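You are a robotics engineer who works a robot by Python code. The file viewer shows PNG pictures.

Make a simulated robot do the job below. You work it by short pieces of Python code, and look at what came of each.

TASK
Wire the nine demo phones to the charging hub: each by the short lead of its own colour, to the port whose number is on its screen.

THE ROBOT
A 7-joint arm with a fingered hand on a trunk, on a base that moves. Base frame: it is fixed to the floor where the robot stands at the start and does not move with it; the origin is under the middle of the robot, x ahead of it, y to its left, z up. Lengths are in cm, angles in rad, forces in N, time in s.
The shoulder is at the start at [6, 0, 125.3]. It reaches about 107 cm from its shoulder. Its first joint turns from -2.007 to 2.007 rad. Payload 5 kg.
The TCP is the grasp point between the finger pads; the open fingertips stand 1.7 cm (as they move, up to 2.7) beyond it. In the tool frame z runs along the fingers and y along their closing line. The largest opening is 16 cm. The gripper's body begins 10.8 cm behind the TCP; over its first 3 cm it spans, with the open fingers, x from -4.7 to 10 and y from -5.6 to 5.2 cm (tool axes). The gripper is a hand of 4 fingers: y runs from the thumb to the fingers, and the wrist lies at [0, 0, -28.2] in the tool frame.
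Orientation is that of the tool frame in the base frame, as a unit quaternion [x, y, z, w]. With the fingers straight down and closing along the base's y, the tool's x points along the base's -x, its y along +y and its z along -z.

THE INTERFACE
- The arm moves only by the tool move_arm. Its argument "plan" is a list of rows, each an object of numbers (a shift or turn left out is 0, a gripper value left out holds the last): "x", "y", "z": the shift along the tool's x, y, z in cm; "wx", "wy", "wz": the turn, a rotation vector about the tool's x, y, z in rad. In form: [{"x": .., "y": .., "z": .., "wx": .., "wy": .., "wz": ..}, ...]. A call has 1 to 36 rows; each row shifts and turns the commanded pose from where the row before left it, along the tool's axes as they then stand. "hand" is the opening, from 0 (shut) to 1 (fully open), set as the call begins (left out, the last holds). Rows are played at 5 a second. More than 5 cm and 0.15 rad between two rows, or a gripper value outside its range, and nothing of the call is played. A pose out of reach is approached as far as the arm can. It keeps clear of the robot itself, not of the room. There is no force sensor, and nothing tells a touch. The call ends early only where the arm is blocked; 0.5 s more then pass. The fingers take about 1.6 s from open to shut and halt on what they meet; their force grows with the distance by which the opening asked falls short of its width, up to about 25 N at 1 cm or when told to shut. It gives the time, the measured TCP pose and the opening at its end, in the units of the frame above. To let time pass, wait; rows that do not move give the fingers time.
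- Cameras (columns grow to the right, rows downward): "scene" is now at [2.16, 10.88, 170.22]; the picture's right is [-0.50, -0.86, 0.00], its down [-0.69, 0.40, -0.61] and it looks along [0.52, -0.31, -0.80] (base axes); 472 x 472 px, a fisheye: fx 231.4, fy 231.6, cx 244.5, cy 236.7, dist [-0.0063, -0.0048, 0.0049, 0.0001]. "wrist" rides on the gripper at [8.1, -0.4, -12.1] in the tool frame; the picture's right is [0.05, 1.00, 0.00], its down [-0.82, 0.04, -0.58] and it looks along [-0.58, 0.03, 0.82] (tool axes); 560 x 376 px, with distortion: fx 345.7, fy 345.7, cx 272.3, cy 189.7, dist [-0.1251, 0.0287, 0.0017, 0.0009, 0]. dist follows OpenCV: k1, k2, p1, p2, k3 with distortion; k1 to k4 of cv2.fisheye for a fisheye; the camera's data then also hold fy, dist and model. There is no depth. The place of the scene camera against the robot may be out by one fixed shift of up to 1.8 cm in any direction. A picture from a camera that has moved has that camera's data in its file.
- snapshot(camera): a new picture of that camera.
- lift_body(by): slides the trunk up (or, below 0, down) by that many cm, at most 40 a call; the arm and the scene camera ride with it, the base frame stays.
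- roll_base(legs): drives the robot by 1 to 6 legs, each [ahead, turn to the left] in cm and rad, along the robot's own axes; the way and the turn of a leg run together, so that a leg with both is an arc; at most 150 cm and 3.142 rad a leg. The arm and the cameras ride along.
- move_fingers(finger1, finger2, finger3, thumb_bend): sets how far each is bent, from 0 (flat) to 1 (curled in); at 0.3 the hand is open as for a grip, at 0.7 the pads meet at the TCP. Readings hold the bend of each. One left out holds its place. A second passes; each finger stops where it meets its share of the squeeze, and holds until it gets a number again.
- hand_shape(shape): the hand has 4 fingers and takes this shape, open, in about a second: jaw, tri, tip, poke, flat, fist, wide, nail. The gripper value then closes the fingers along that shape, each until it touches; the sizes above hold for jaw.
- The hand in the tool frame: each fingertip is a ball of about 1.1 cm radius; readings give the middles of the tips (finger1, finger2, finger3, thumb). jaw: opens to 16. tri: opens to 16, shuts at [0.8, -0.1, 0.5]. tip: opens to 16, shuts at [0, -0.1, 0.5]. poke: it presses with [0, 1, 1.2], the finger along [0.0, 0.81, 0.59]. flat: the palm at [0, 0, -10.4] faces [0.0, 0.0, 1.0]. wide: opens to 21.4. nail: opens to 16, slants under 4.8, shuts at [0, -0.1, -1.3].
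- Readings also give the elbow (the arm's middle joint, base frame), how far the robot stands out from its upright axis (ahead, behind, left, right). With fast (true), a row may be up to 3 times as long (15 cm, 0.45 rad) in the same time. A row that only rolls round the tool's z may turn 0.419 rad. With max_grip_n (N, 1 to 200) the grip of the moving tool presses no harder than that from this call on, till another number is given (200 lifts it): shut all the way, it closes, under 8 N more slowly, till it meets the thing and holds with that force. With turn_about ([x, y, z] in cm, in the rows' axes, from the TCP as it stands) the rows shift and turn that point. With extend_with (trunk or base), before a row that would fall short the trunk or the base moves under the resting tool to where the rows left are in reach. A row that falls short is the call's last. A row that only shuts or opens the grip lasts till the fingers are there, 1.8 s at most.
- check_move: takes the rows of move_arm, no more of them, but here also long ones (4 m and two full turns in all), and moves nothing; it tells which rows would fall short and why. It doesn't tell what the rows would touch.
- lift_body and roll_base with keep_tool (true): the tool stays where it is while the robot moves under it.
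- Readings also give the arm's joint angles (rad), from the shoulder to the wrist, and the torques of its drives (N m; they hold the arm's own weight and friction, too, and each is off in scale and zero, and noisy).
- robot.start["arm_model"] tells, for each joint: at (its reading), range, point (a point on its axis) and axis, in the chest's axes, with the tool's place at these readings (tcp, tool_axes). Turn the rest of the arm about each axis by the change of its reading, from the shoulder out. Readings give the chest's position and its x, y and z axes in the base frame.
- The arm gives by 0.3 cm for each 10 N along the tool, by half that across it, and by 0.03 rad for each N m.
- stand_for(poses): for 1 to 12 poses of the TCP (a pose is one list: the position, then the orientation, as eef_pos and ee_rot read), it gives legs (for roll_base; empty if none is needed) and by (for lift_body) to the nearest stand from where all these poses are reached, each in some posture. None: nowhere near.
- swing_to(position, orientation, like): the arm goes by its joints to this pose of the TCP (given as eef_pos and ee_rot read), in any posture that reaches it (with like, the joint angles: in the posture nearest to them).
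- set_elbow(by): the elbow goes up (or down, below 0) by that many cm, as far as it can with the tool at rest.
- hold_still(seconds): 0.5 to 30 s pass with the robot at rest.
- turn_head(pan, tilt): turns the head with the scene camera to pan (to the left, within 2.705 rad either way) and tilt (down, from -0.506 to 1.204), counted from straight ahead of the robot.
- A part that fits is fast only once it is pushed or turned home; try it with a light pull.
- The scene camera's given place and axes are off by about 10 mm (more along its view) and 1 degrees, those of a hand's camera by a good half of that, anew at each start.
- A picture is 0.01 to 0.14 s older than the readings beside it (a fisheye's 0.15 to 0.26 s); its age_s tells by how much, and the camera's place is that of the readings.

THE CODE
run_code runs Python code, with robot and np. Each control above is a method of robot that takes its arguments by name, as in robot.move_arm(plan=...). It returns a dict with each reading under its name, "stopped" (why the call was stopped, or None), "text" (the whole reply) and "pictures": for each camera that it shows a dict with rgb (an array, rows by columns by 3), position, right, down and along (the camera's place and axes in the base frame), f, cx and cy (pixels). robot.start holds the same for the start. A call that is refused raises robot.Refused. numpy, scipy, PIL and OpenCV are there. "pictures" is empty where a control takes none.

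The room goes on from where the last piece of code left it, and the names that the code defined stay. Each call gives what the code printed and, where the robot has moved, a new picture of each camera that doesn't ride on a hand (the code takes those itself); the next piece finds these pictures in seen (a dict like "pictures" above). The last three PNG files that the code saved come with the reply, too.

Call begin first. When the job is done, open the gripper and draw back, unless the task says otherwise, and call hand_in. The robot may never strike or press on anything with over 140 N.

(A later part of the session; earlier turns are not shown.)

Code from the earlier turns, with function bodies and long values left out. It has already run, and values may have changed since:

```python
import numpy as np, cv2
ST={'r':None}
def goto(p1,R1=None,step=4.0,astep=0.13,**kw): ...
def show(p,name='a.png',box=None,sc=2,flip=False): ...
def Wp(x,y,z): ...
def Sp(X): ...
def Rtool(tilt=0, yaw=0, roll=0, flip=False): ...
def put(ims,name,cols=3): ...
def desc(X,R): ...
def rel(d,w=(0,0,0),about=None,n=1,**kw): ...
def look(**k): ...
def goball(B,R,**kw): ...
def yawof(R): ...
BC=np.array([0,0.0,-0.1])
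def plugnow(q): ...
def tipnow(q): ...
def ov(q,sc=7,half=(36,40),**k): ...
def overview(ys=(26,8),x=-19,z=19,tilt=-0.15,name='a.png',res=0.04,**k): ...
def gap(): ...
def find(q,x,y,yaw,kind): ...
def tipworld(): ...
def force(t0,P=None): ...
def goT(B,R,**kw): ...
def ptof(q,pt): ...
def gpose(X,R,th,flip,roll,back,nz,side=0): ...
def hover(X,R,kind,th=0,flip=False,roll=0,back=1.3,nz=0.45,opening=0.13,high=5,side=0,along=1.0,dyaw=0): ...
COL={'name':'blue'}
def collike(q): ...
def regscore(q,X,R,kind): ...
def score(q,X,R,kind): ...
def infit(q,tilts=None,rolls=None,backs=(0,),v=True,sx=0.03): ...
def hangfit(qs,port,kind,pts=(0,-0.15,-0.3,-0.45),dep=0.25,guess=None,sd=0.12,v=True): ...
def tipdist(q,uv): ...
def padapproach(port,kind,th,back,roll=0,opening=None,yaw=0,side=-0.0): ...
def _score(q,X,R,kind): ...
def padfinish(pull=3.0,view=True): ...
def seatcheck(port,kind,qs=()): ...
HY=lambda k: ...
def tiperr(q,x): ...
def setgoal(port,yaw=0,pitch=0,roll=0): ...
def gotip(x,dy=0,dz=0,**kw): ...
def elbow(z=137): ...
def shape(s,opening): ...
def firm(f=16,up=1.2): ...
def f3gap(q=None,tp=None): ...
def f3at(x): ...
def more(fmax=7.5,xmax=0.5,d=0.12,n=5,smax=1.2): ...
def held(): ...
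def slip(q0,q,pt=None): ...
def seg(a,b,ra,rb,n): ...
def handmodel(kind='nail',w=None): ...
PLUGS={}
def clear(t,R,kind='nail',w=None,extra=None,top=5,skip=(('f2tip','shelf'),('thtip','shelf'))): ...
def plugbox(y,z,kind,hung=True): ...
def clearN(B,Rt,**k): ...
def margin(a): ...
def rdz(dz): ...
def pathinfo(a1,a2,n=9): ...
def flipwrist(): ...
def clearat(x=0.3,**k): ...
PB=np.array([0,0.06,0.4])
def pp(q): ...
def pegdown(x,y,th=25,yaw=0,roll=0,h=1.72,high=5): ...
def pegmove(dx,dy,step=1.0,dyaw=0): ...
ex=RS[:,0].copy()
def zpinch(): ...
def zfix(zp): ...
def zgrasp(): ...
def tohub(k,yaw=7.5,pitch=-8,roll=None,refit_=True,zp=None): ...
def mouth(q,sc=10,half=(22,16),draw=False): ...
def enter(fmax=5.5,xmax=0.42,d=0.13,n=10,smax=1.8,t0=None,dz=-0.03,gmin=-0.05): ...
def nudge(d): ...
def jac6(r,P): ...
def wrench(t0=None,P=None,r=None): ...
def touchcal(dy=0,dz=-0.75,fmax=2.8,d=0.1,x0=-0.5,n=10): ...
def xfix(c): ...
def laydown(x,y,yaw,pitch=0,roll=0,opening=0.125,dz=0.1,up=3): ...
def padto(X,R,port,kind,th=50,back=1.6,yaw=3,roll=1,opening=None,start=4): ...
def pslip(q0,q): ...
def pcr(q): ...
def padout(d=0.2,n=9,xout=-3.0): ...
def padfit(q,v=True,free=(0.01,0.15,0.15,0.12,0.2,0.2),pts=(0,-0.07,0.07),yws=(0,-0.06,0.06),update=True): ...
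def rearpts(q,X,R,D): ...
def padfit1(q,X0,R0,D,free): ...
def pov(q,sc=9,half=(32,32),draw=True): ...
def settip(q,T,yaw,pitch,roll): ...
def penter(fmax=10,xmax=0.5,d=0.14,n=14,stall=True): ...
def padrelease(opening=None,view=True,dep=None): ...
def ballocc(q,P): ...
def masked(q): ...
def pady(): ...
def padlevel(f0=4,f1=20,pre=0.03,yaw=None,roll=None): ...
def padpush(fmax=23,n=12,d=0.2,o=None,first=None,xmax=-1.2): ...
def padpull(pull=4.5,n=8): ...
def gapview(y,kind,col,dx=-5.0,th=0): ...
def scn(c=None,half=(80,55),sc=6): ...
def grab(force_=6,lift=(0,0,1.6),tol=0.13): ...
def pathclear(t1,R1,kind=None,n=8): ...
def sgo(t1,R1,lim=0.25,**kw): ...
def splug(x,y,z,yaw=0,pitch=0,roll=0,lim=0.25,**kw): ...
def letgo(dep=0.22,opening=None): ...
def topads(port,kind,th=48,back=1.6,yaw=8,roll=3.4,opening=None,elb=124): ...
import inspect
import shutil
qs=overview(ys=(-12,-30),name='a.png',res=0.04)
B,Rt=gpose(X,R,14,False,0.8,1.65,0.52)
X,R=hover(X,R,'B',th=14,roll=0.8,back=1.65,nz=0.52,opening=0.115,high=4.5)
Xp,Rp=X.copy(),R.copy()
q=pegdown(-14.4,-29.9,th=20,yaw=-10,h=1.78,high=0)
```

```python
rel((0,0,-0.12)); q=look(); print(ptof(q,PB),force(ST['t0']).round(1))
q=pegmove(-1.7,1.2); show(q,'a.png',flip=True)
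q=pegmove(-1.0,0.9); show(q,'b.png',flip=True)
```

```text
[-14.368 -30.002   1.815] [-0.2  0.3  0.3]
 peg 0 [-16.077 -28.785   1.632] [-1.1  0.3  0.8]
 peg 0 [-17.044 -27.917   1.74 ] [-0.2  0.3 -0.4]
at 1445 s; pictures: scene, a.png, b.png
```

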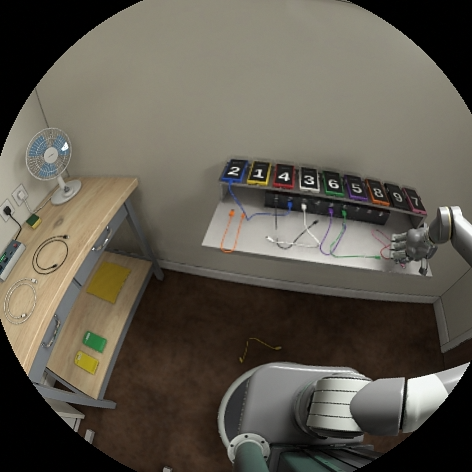

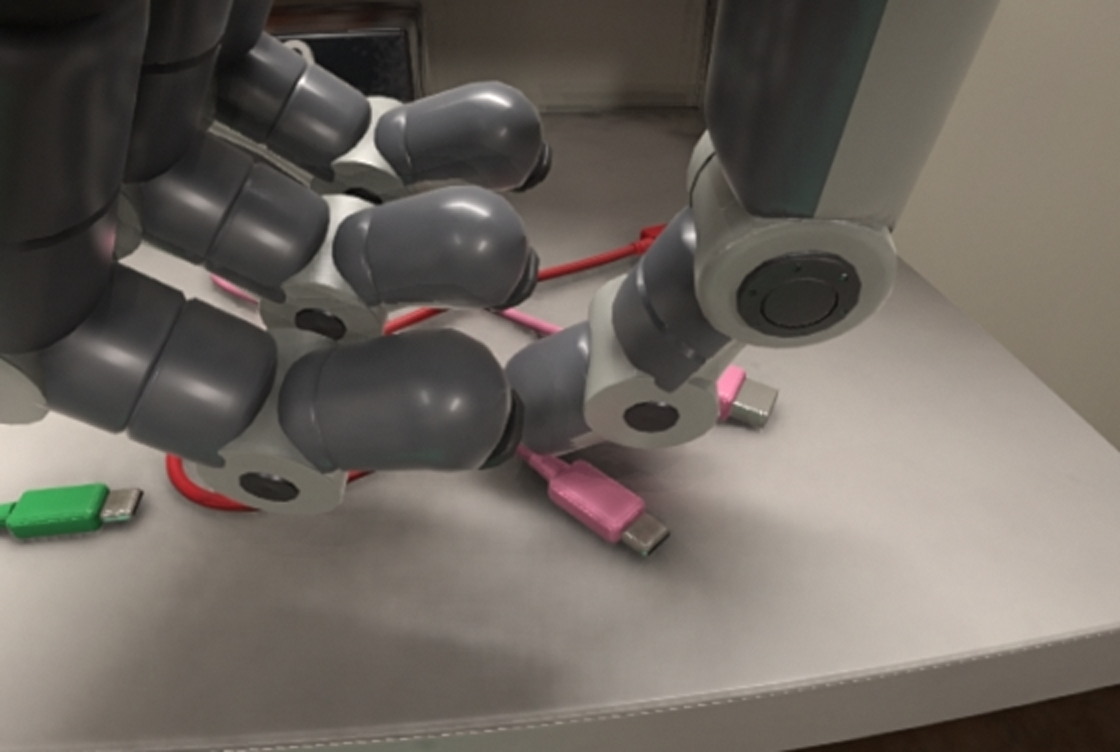

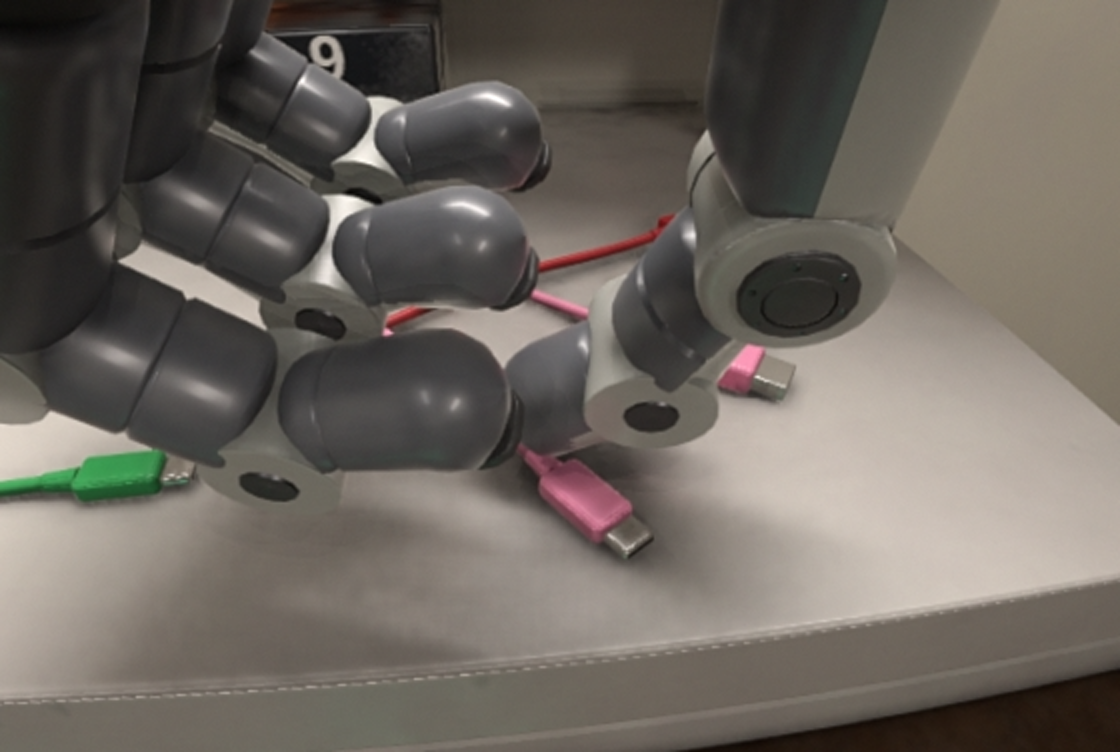

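```python
rel((0.4,-0.3,1.5),n=1); rel((0,0,7),n=2)
shape('nail',0.115); q=look(); X,R=find(q,*Sp(Xp)[:2],np.degrees(yawof(Rp)),'B')
ST['G']=dict(kind='B'); B,Rt=gpose(X,R,14,False,0.8,1.65,0.52)
goball(B+[0,0,9],Rt)
X,R=hover(X,R,'B',th=14,roll=1.2,back=1.65,nz=0.52,opening=0.115,high=4.5)
```

```text
found pos [-14.832 -33.44    0.393] yaw -123.4 pitch(down+) 7.2 roll -0.4 4.72
far  pos [-14.835 -33.731   0.382] yaw -123.5 pitch(down+) 5.5 roll 0.5 5.71
near pos [-14.892 -33.644   0.377] yaw -124.1 pitch(down+) 6.2 roll -0.1 5.07
hover lm 0 N [-14.09  -32.469   1.183] tq [-24.39, 7.45, -9.09, -0.34, -0.05, -0.18] f2 [2.02, -1.18] th [-2.27, -1.34] idle [12.46, -1.5] [12.35, -1.46] w 1.81
at 1457 s; pictures: scene, a.png, b.png
```

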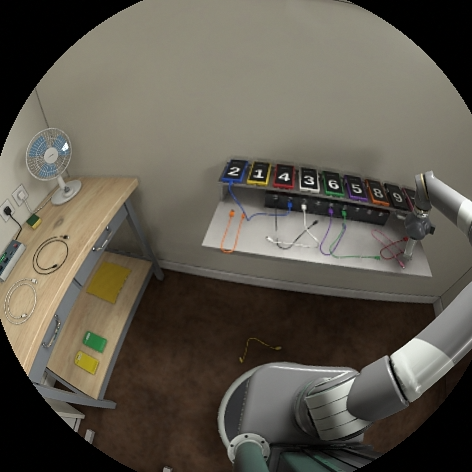

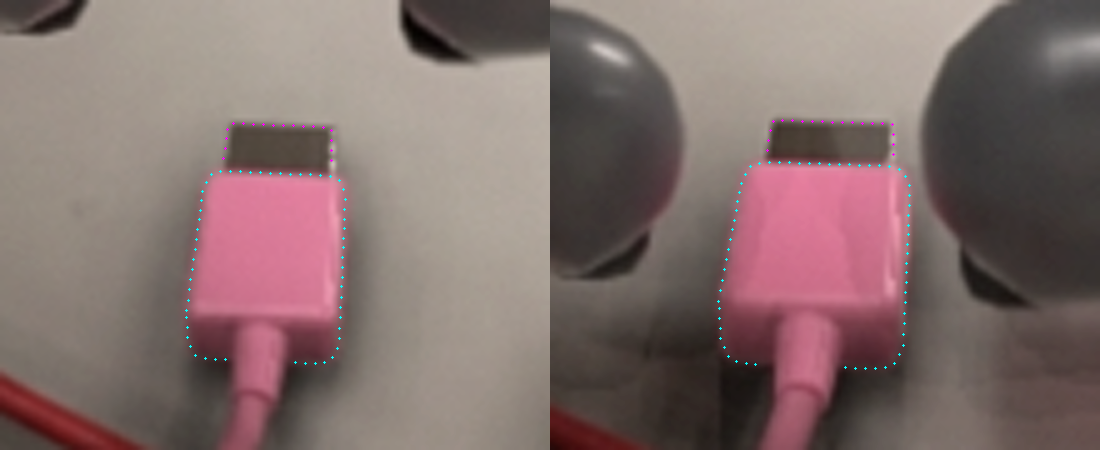

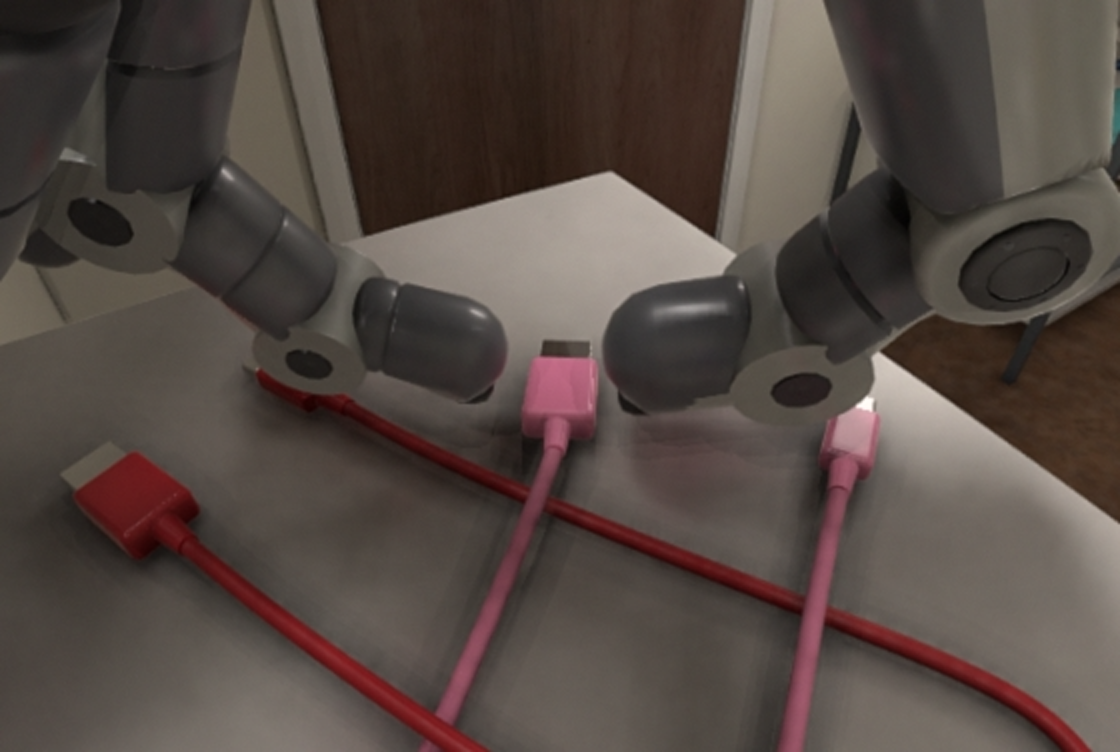

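```python
ST['G']['nz']=0.55
grab(6,lift=(0,0,1.6))
if held():
    rel((0,0,1.4),n=2); q=firm(18,up=0); print('zp',zpinch(),'zgrasp',zgrasp()); put([ov(q),ov(q,draw=False)],'a.png'); show(q,'b.png',flip=True)
```

```text
down lm 0 N [-13.979 -32.096   0.702] err(plug axes) [ 0.05  0.01 -0.15] F [-0.2 -0.3  0. ]
down lm 0 N [-13.995 -32.164   0.593] err(plug axes) [ 0.1   0.01 -0.04] F [ 0.1 -0.1 -0.2]
width 0.79 0.66 held True
  guess in tool [-1.65  -0.065  0.525] tilt 19.8 yaw 0.0 roll -2.0
  infit in tool [-1.656 -0.043  0.534] tilt 17.6 yaw 0.2 roll 0.6 4.94 reg 0.89
  gap 0.73 pos [-14.917 -33.688   3.386] yaw -123.6 pitch(down+) 3.4 roll 2.4
zp 0.008382650012050186 zgrasp 0.09941784246548369
at 1465 s; pictures: scene, c.png, a.png, b.png
```

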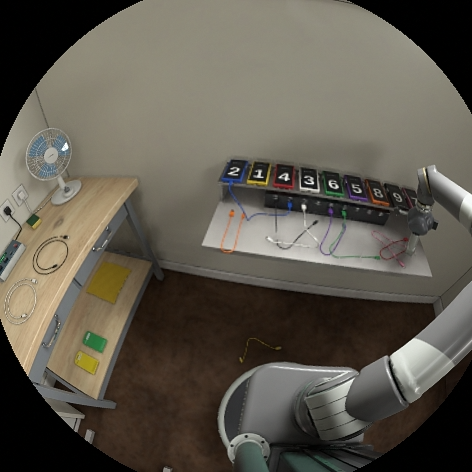

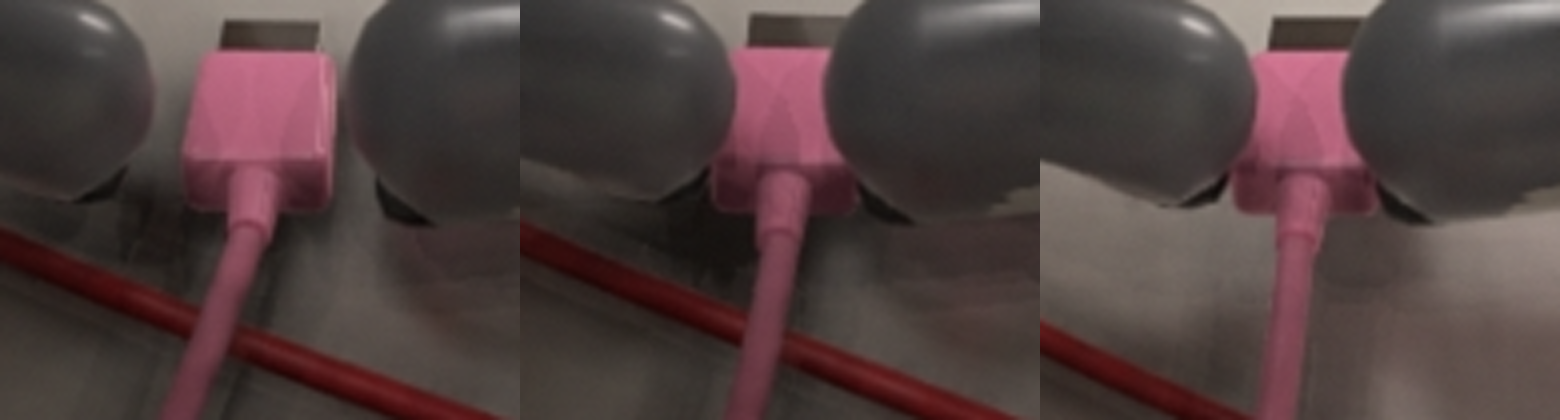

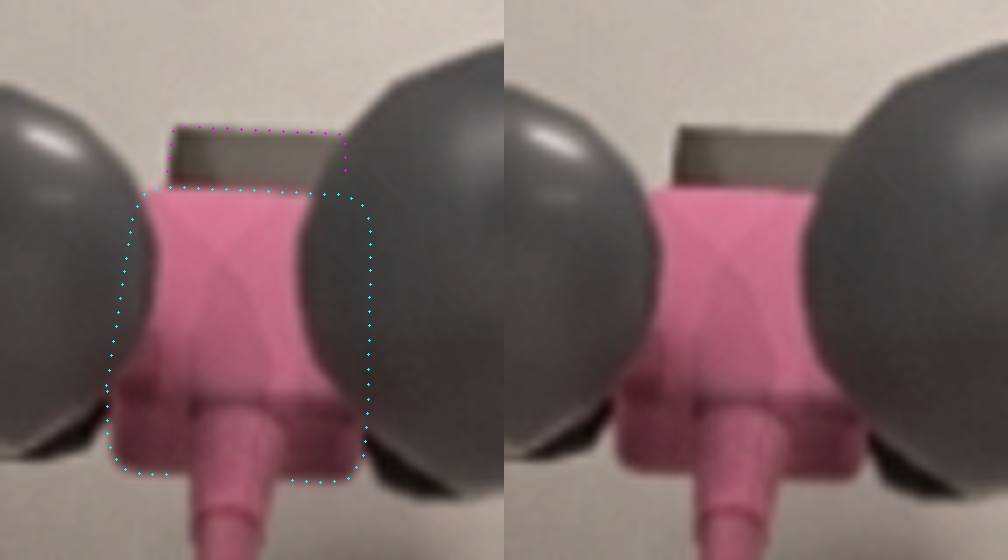

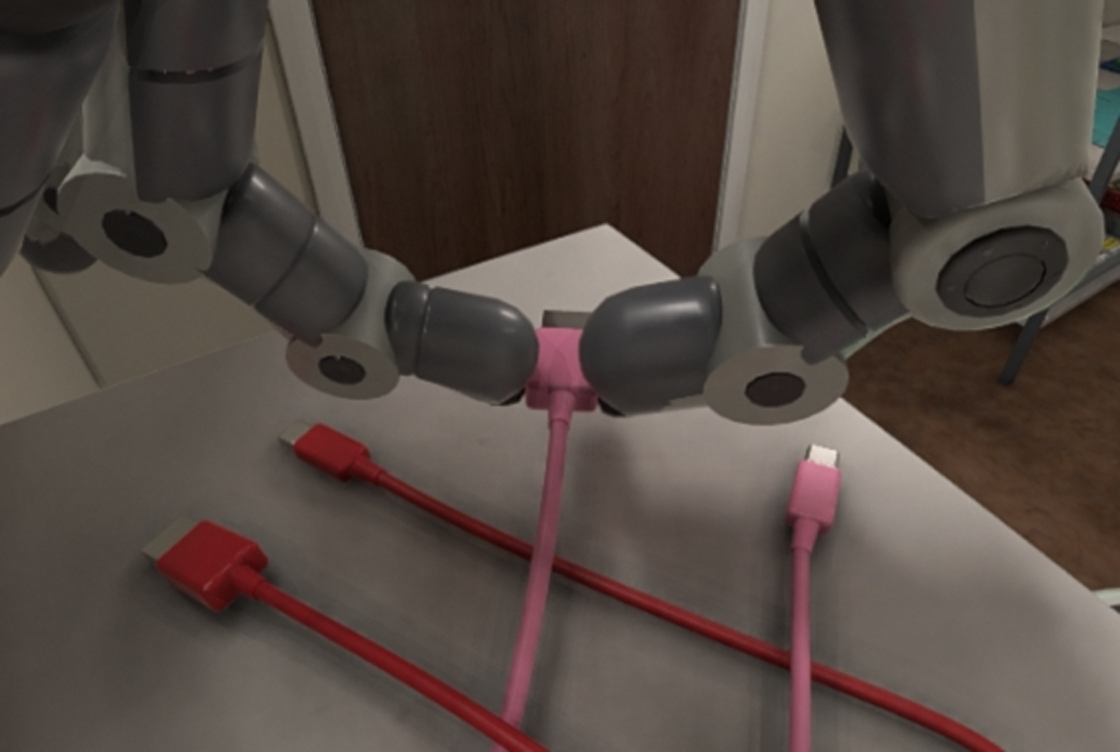

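```python
o=[]
splug(-15.5,-32,6,-90,0,step=3); o.append(scn(Wp(-10,-24,3),(55,40),6))
splug(-13.5,-26,7,-45,0,step=3); o.append(scn(Wp(-10,-24,3),(55,40),6)); q=look(); show(q,'b.png',flip=True)
put(o,'a.png'); print(gap())
```

```text
0.73
at 1469 s; pictures: scene, b.png, a.png
```

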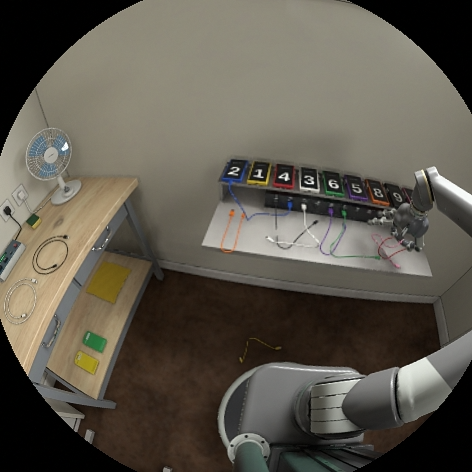

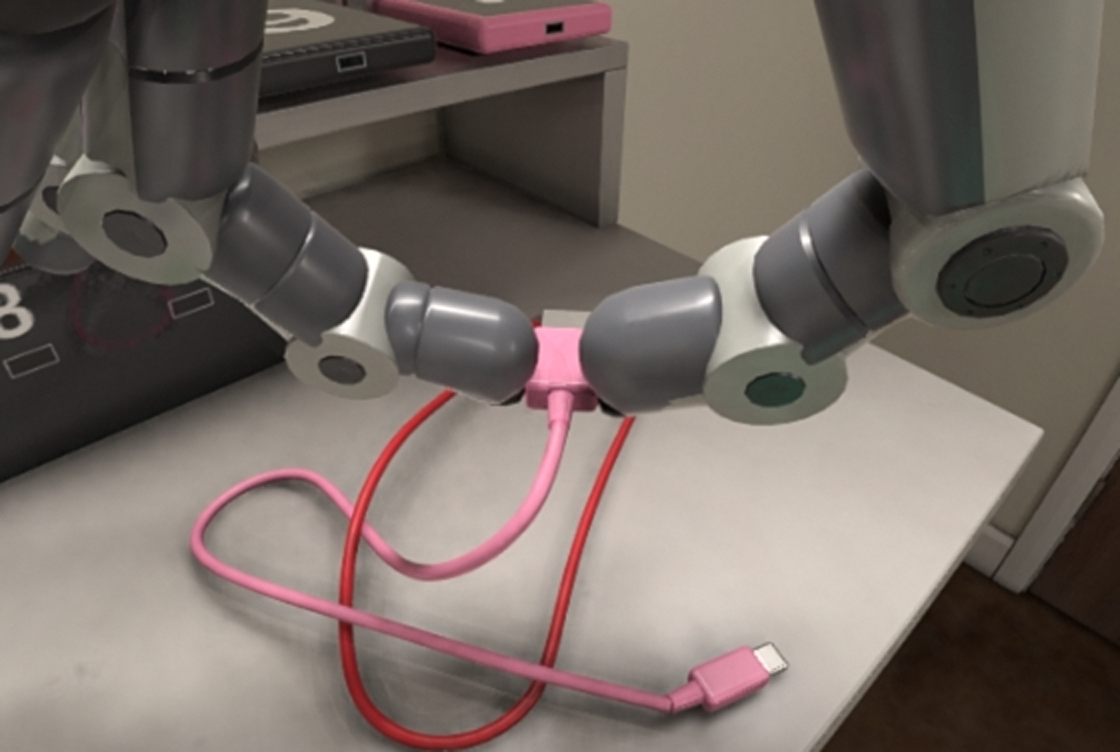

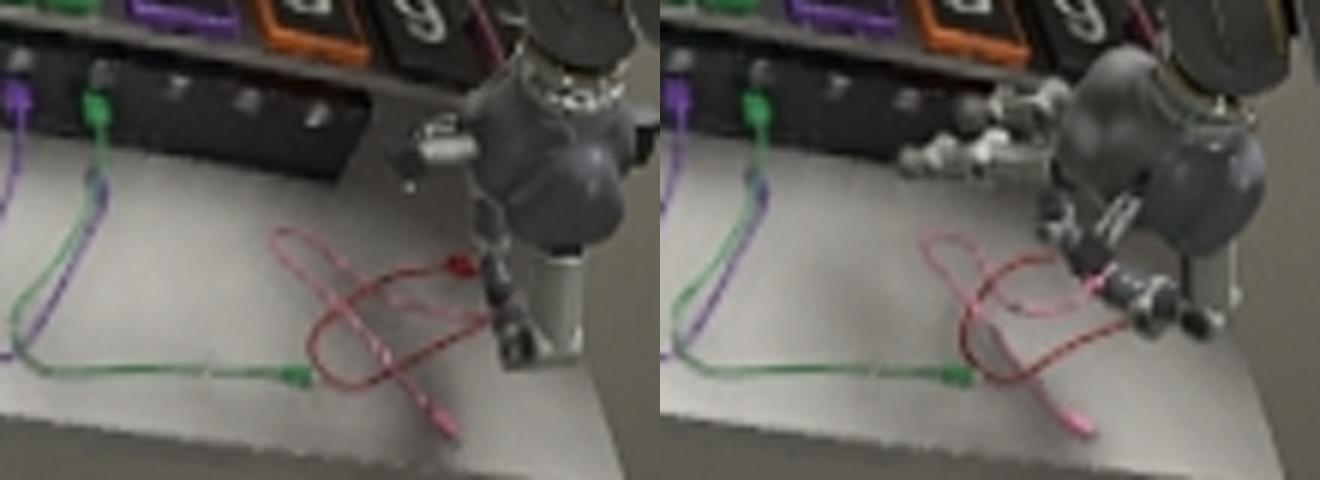

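```python
o=[]
splug(-10,-19,7,-15,0,step=3); o.append(scn(Wp(-10,-22,3),(55,40),6))
splug(-7,-11.5,6.5,4,-5,step=3); o.append(scn(Wp(-10,-22,3),(55,40),6)); q=look(); show(q,'b.png',flip=True)
put(o,'a.png'); print(gap()); infit(q,tilts=(0,-3,3),rolls=(0,)); print(zpinch())
setgoal((HY(7),4.0),6.2,-7,0.5); print(clearat(0.3),f3at(0.3),ST['r']['joint angles'],ST['r']['elbow'])
```

```text
0.73
  infit in tool [-1.665 -0.038  0.527] tilt 17.1 yaw 0.3 roll 0.7 5.68 reg 0.94
0.015479887138435733
[(0.41, 'f3', 'hub'), (0.57, 'f2', 'H6r'), (0.57, 'f2tip', 'H6r'), (0.6, 'f2', 'H6'), (0.6, 'f2tip', 'H6')] 0.33 [1.375, 0.873, 1.564, 1.899, -1.414, 1.182, -1.426] [22.86, -38.16, 123.25]
at 1472 s; pictures: scene, b.png, a.png
```

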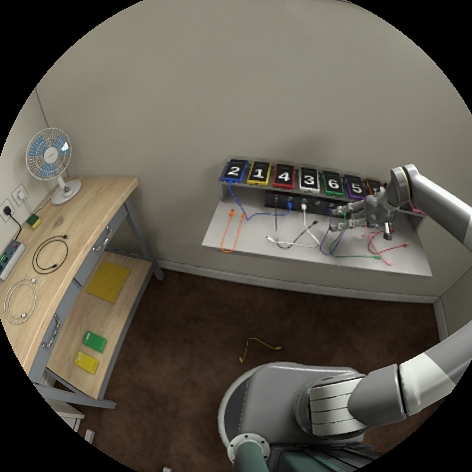

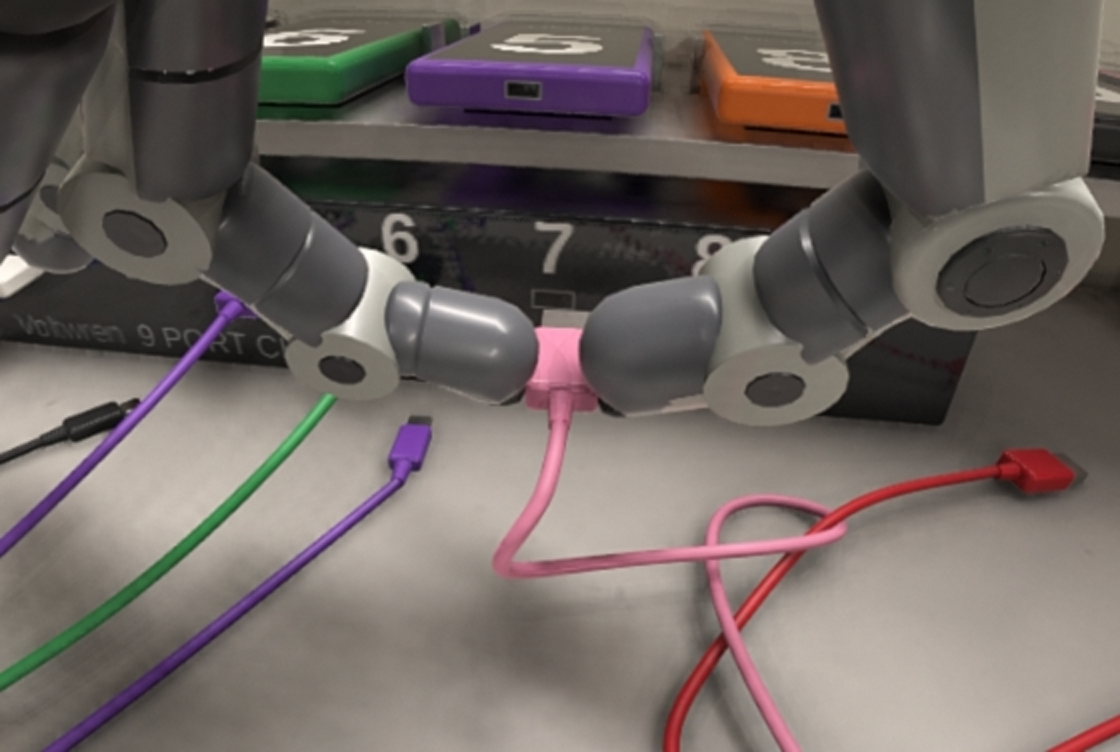

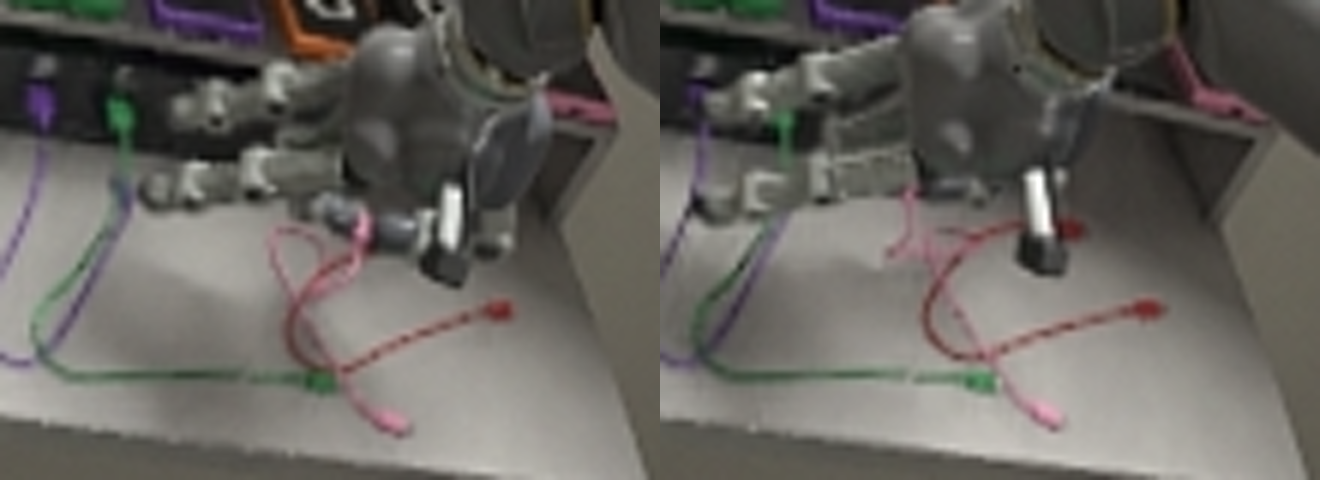

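```python
q=tohub(7,yaw=6.0,pitch=-7,roll=0.5,zp=0.04)
put([mouth(q)],'a.png')
```

```text
infit in tool [-1.664 -0.041  0.528] tilt 16.8 yaw 0.3 roll 0.7 5.38 reg 0.92
  zfix 0.03 -> 0.04 in tool [-1.678 -0.041  0.546] tilt 16.8 yaw 0.3 roll 0.7
[(0.37, 'f3', 'hub'), (0.57, 'f2', 'H6r'), (0.57, 'f2tip', 'H6r'), (0.61, 'f2', 'H6'), (0.61, 'f2tip', 'H6')] 0.29
  servo 0 lm 6 tip [ -1.114 -10.271   4.143] rot [-0.2  0.3 -0.4]
  servo 1 lm 7 tip [ -0.294 -10.357   3.954] rot [-0.2  0.3 -0.4]
at 1476 s; pictures: scene, c.png, b.png, a.png
```

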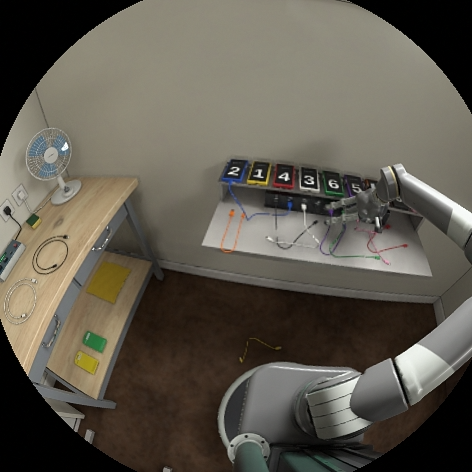

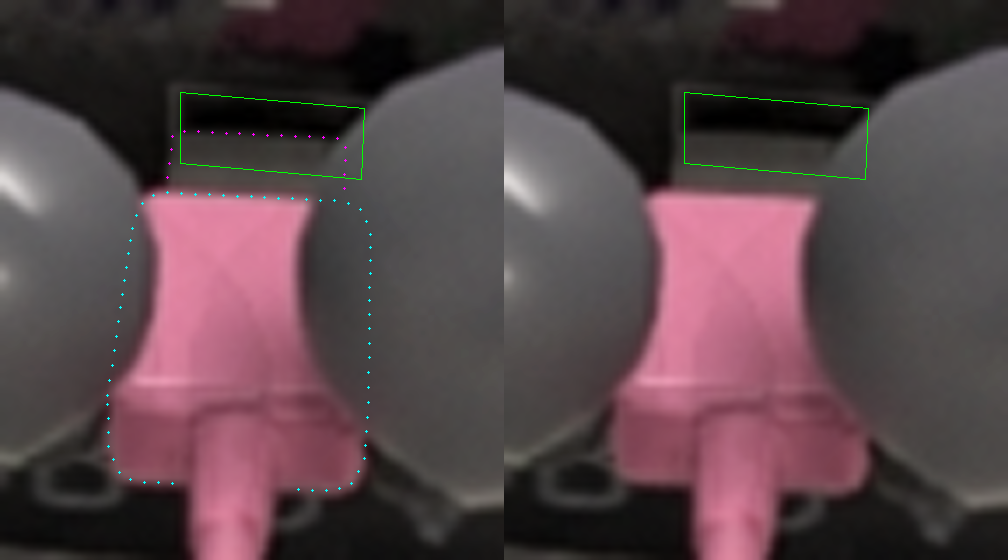

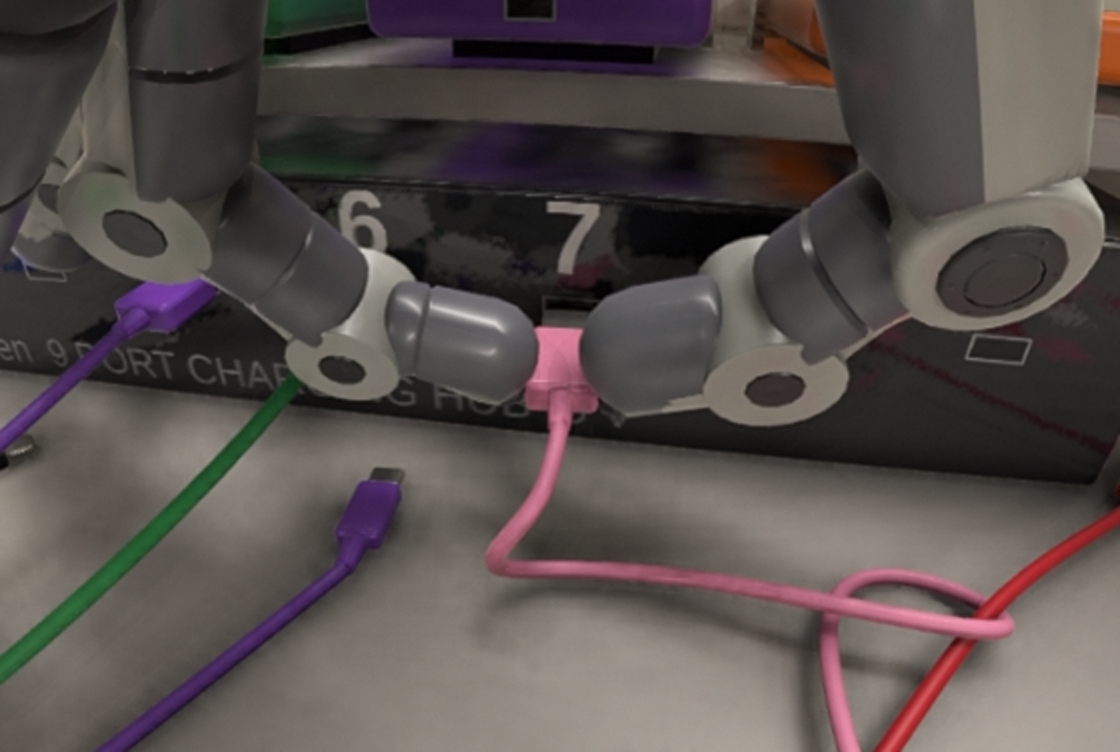

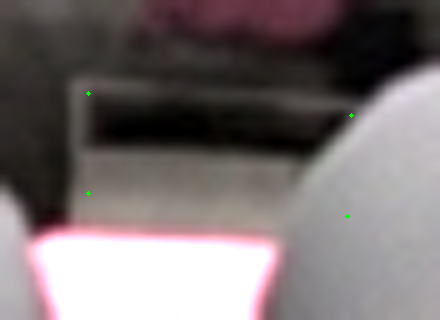

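```python
q=enter(fmax=6.5,xmax=0.40,dz=0,gmin=-0.1)
```

```text
enter lm 8 tip [ -0.08  -10.38    3.908] F [-0.6  0.3  1.2] slip [-0.  -0.1  1. ] f3 0.76
 enter lm 9 tip [  0.002 -10.339   4.029] F [-0.4  0.3  0.9] slip [-0. -0.  1.] f3 0.68
 enter lm 8 tip [  0.088 -10.325   4.016] F [1.6 0.3 0.2] slip [ 0. -0.  1.] f3 0.6
 enter lm 9 tip [  0.125 -10.336   4.01 ] F [5.1 1.4 0.1] slip [-0.  0.  1.] f3 0.55
 enter lm 9 tip [  0.145 -10.353   4.013] F [8.1 2.  0.2] slip [-0. -0.  1.] f3 0.53
at 1479 s; pictures: scene, a.png
```

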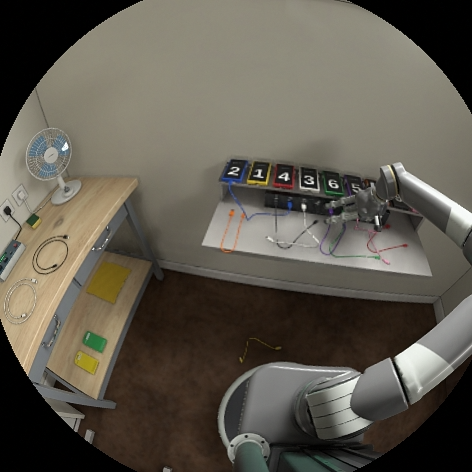

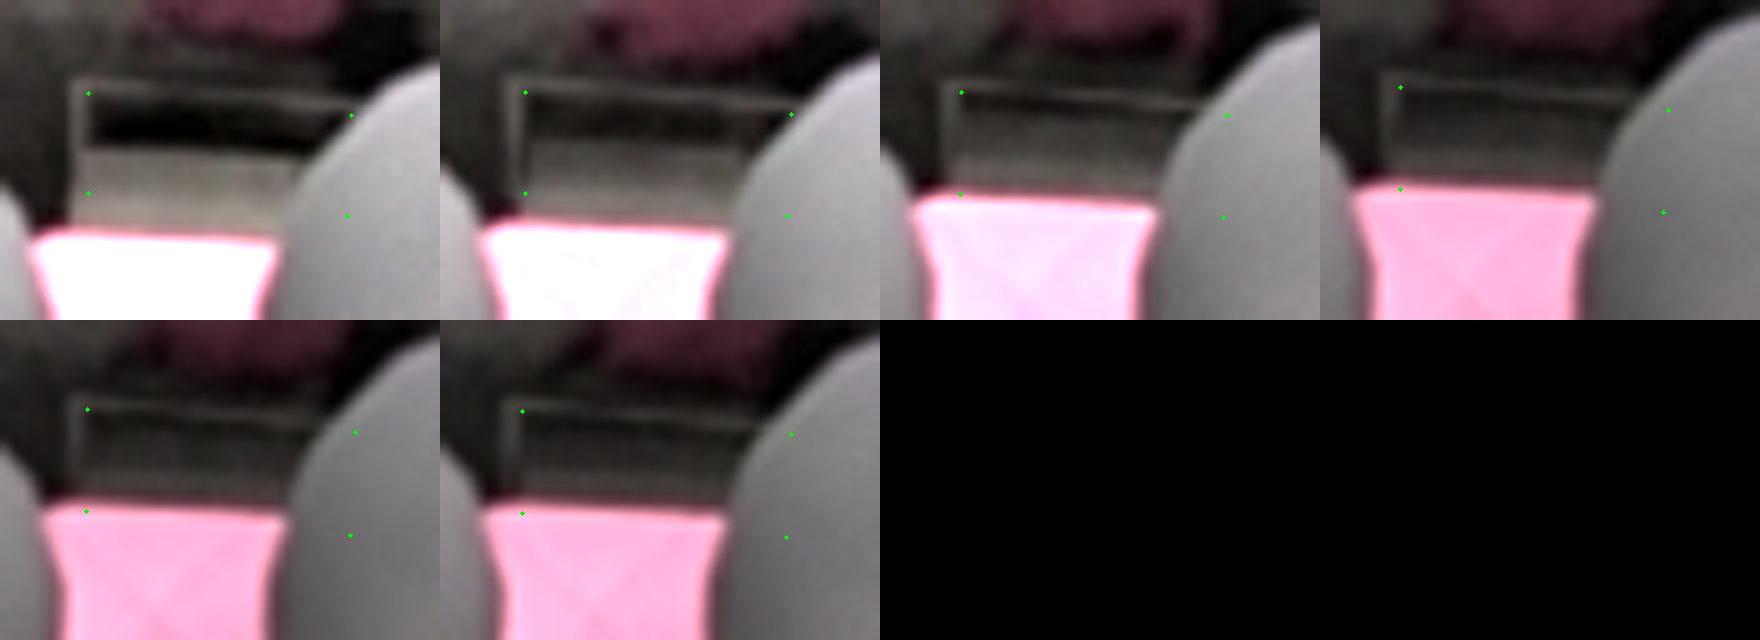

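```python
o=[]
rel((-0.2,-0.06,0),(0,0,np.radians(-1.3)),about=tipworld()); q=look(); print(Sp(tipnow(q)[0]),force(ST['t0']).round(1),f3gap(q),desc(*plugnow(q))); o.append(mouth(q))
q=nudge((0,-0.07,0)); o.append(mouth(q))
for i in range(3):
    q=nudge((0.12,-0.02,0)); o.append(mouth(q))
    if force(ST['t0'])[0]>7: break
put(o,'a.png',cols=3)
```

```text
[  0.239 -10.363   4.037] [1.5 0.3 0.1] 0.14 pos [ -0.66  -10.441   3.922] yaw 5.0 pitch(down+) -7.3 roll 0.7
 nudge (0, -0.07, 0) lm 10 tip [  0.238 -10.367   4.037] F [1.3 0.  0.5] slip [ 0.  -0.1  1. ] f3 0.14
 nudge (0.12, -0.02, 0) lm 9 tip [  0.242 -10.377   4.039] F [ 3.  -1.   0.4] slip [ 0.  -0.1  1. ] f3 0.14
 nudge (0.12, -0.02, 0) lm 10 tip [  0.301 -10.414   4.04 ] F [ 4.9 -2.   1.1] slip [ 0.2 -0.   1. ] f3 0.11
 nudge (0.12, -0.02, 0) lm 10 tip [  0.319 -10.419   4.044] F [ 8.8 -2.   0.2] slip [ 0.1 -0.   1. ] f3 0.09
at 1481 s; pictures: scene, a.png
```

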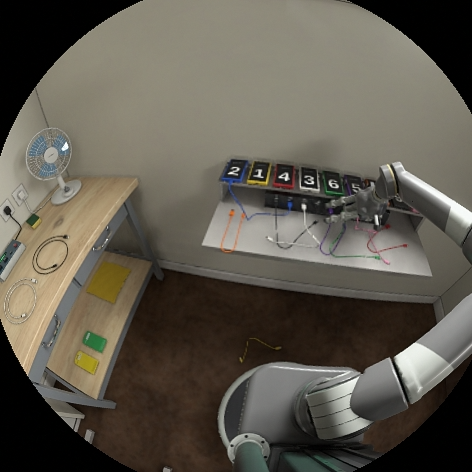

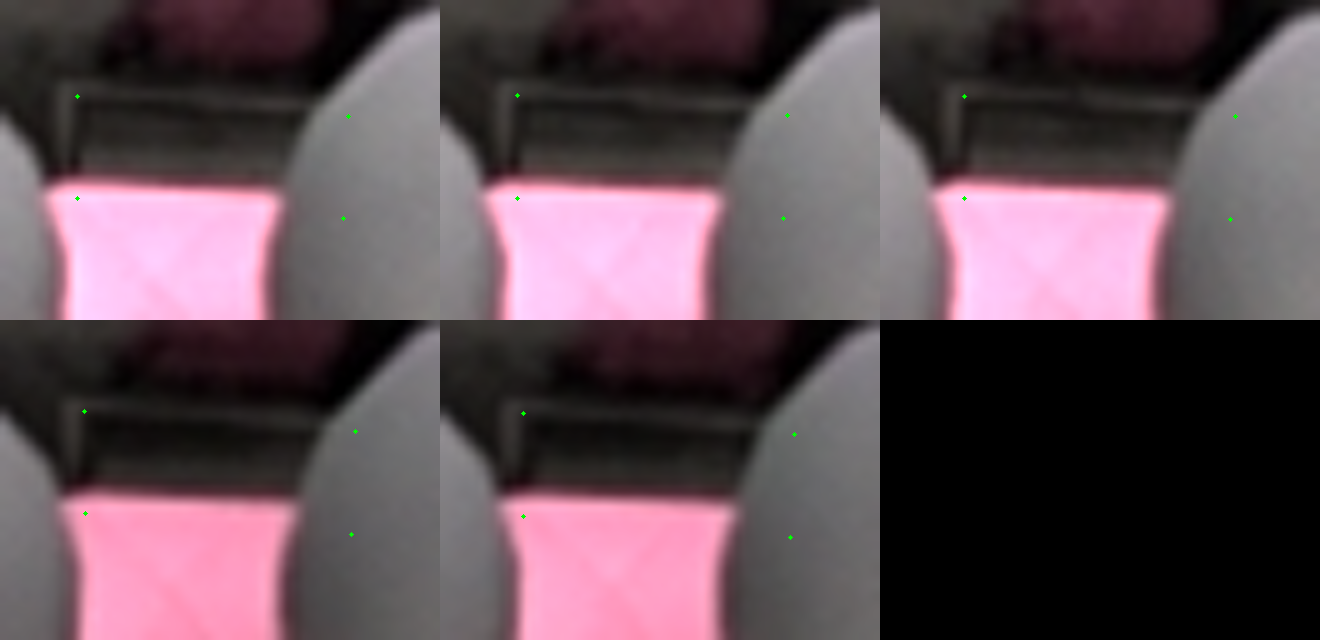

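```python
rel((-0.1,0.05,0)); X,R=letgo(0.25); shutil.copy('a.png','c.png')
if abs(Sp(X)[2]-3.85)<0.4: topads((HY(7),4.0),'B')
```

```text
hang depth 0.26 pos [ -0.636 -10.442   3.901] yaw 2.3 pitch(down+) -9.0 roll -1.2 4.45
hang depth 0.28 pos [ -0.624 -10.439   3.894] yaw 2.5 pitch(down+) -9.2 roll -0.5 4.32
[(0.41, 'f2', 'H6r'), (0.41, 'f2tip', 'H6r'), (0.56, 'f2tip', 'H6'), (0.73, 'f2', 'H6')]
pads at [ -2.222 -10.538   3.637] err [ 0.03 -0.   -0.  ] lm 18 F [-1.9 -0.6  1.8] [1.457, 1.063, 1.511, 2.07, -1.82, 0.632, -0.951]
at 1494 s; pictures: scene, c.png, a.png, b.png
```

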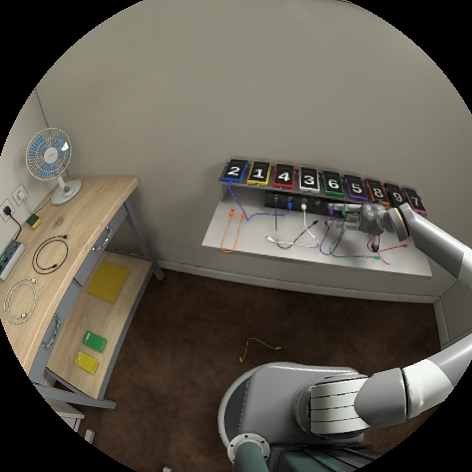

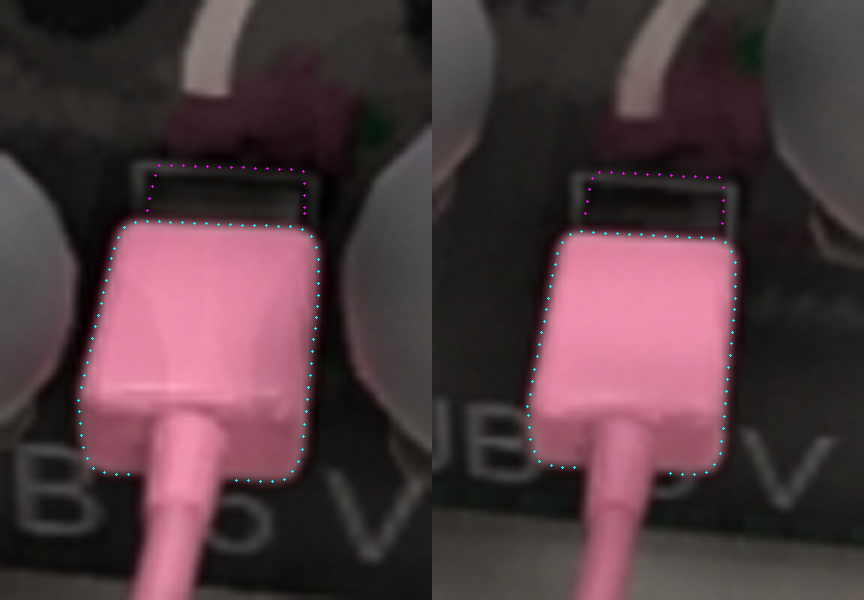

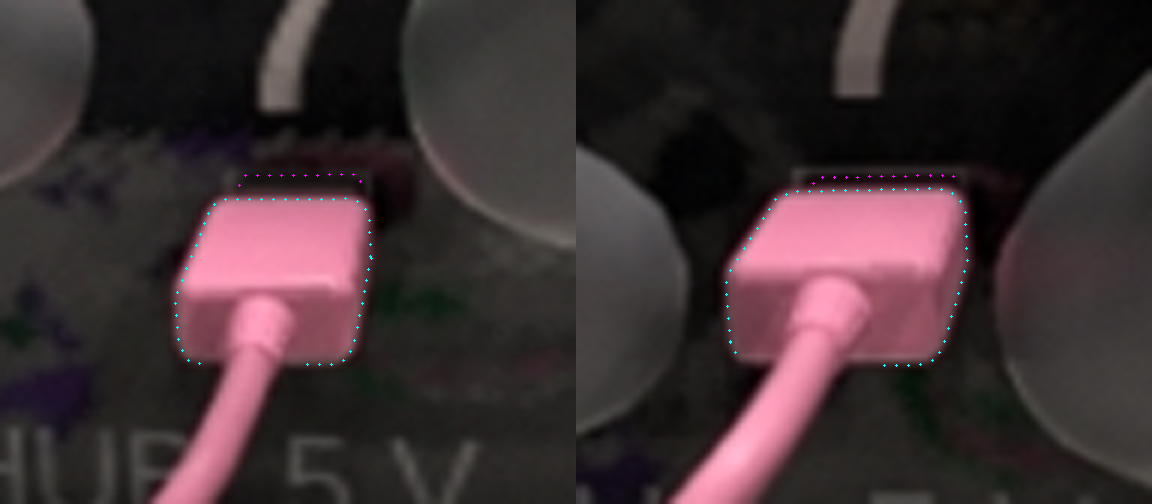

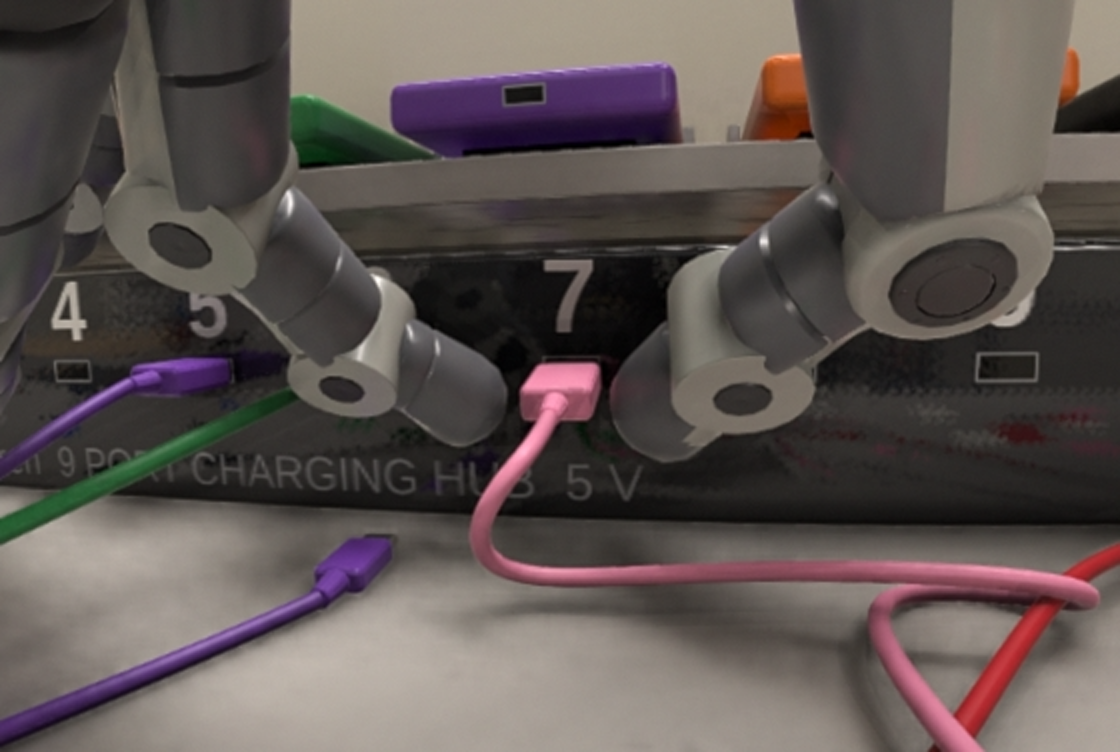

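```python
o=padlevel(); o=padpush(fmax=22,o=o)
put(o[-8:],'a.png',cols=4)
```

```text
shut [ -2.238 -10.552   3.646] 0.92 level [ -2.221 -10.485   4.022] 0.91 F [ 1.8 -0.4 -0.5] [0.0, 0.68, 0.0, 0.68] -0.06
 push lm 14 [ -2.161 -10.504   4.   ] F [ 5.4 -1.1 -0.2] slip [-0.2 -0.3  1. ] f3 1.85
 push lm 14 [ -2.075 -10.504   3.978] F [ 7.6 -0.7 -0.7] slip [-0.1 -0.5  1. ] f3 1.76
 push lm 15 [ -1.967 -10.5     3.964] F [ 9.2 -0.8  0.9] slip [ 0.2 -0.5  1. ] f3 1.65
 push lm 13 [ -1.846 -10.499   3.984] F [13.5 -0.7  0. ] slip [ 0.6 -0.2  1. ] f3 1.55
 push lm 15 [ -1.568 -10.492   3.985] F [13.4 -0.1 -1.2] slip [ 0.7 -0.1  1. ] f3 1.3
 push lm 14 [ -1.527 -10.497   3.978] F [18.6 -0.4 -0.2] slip [ 1.  -0.2  1. ] f3 1.24
 push lm 14 [ -1.514 -10.439   3.974] F [21.6 -0.4 -0.5] slip [-0.1 -0.1  1. ] f3 1.19
 push lm 14 [ -1.492 -10.438   3.966] F [26.5  0.4  0. ] slip [-0.2 -0.   1. ] f3 1.15
at 1506 s; pictures: scene, a.png
```

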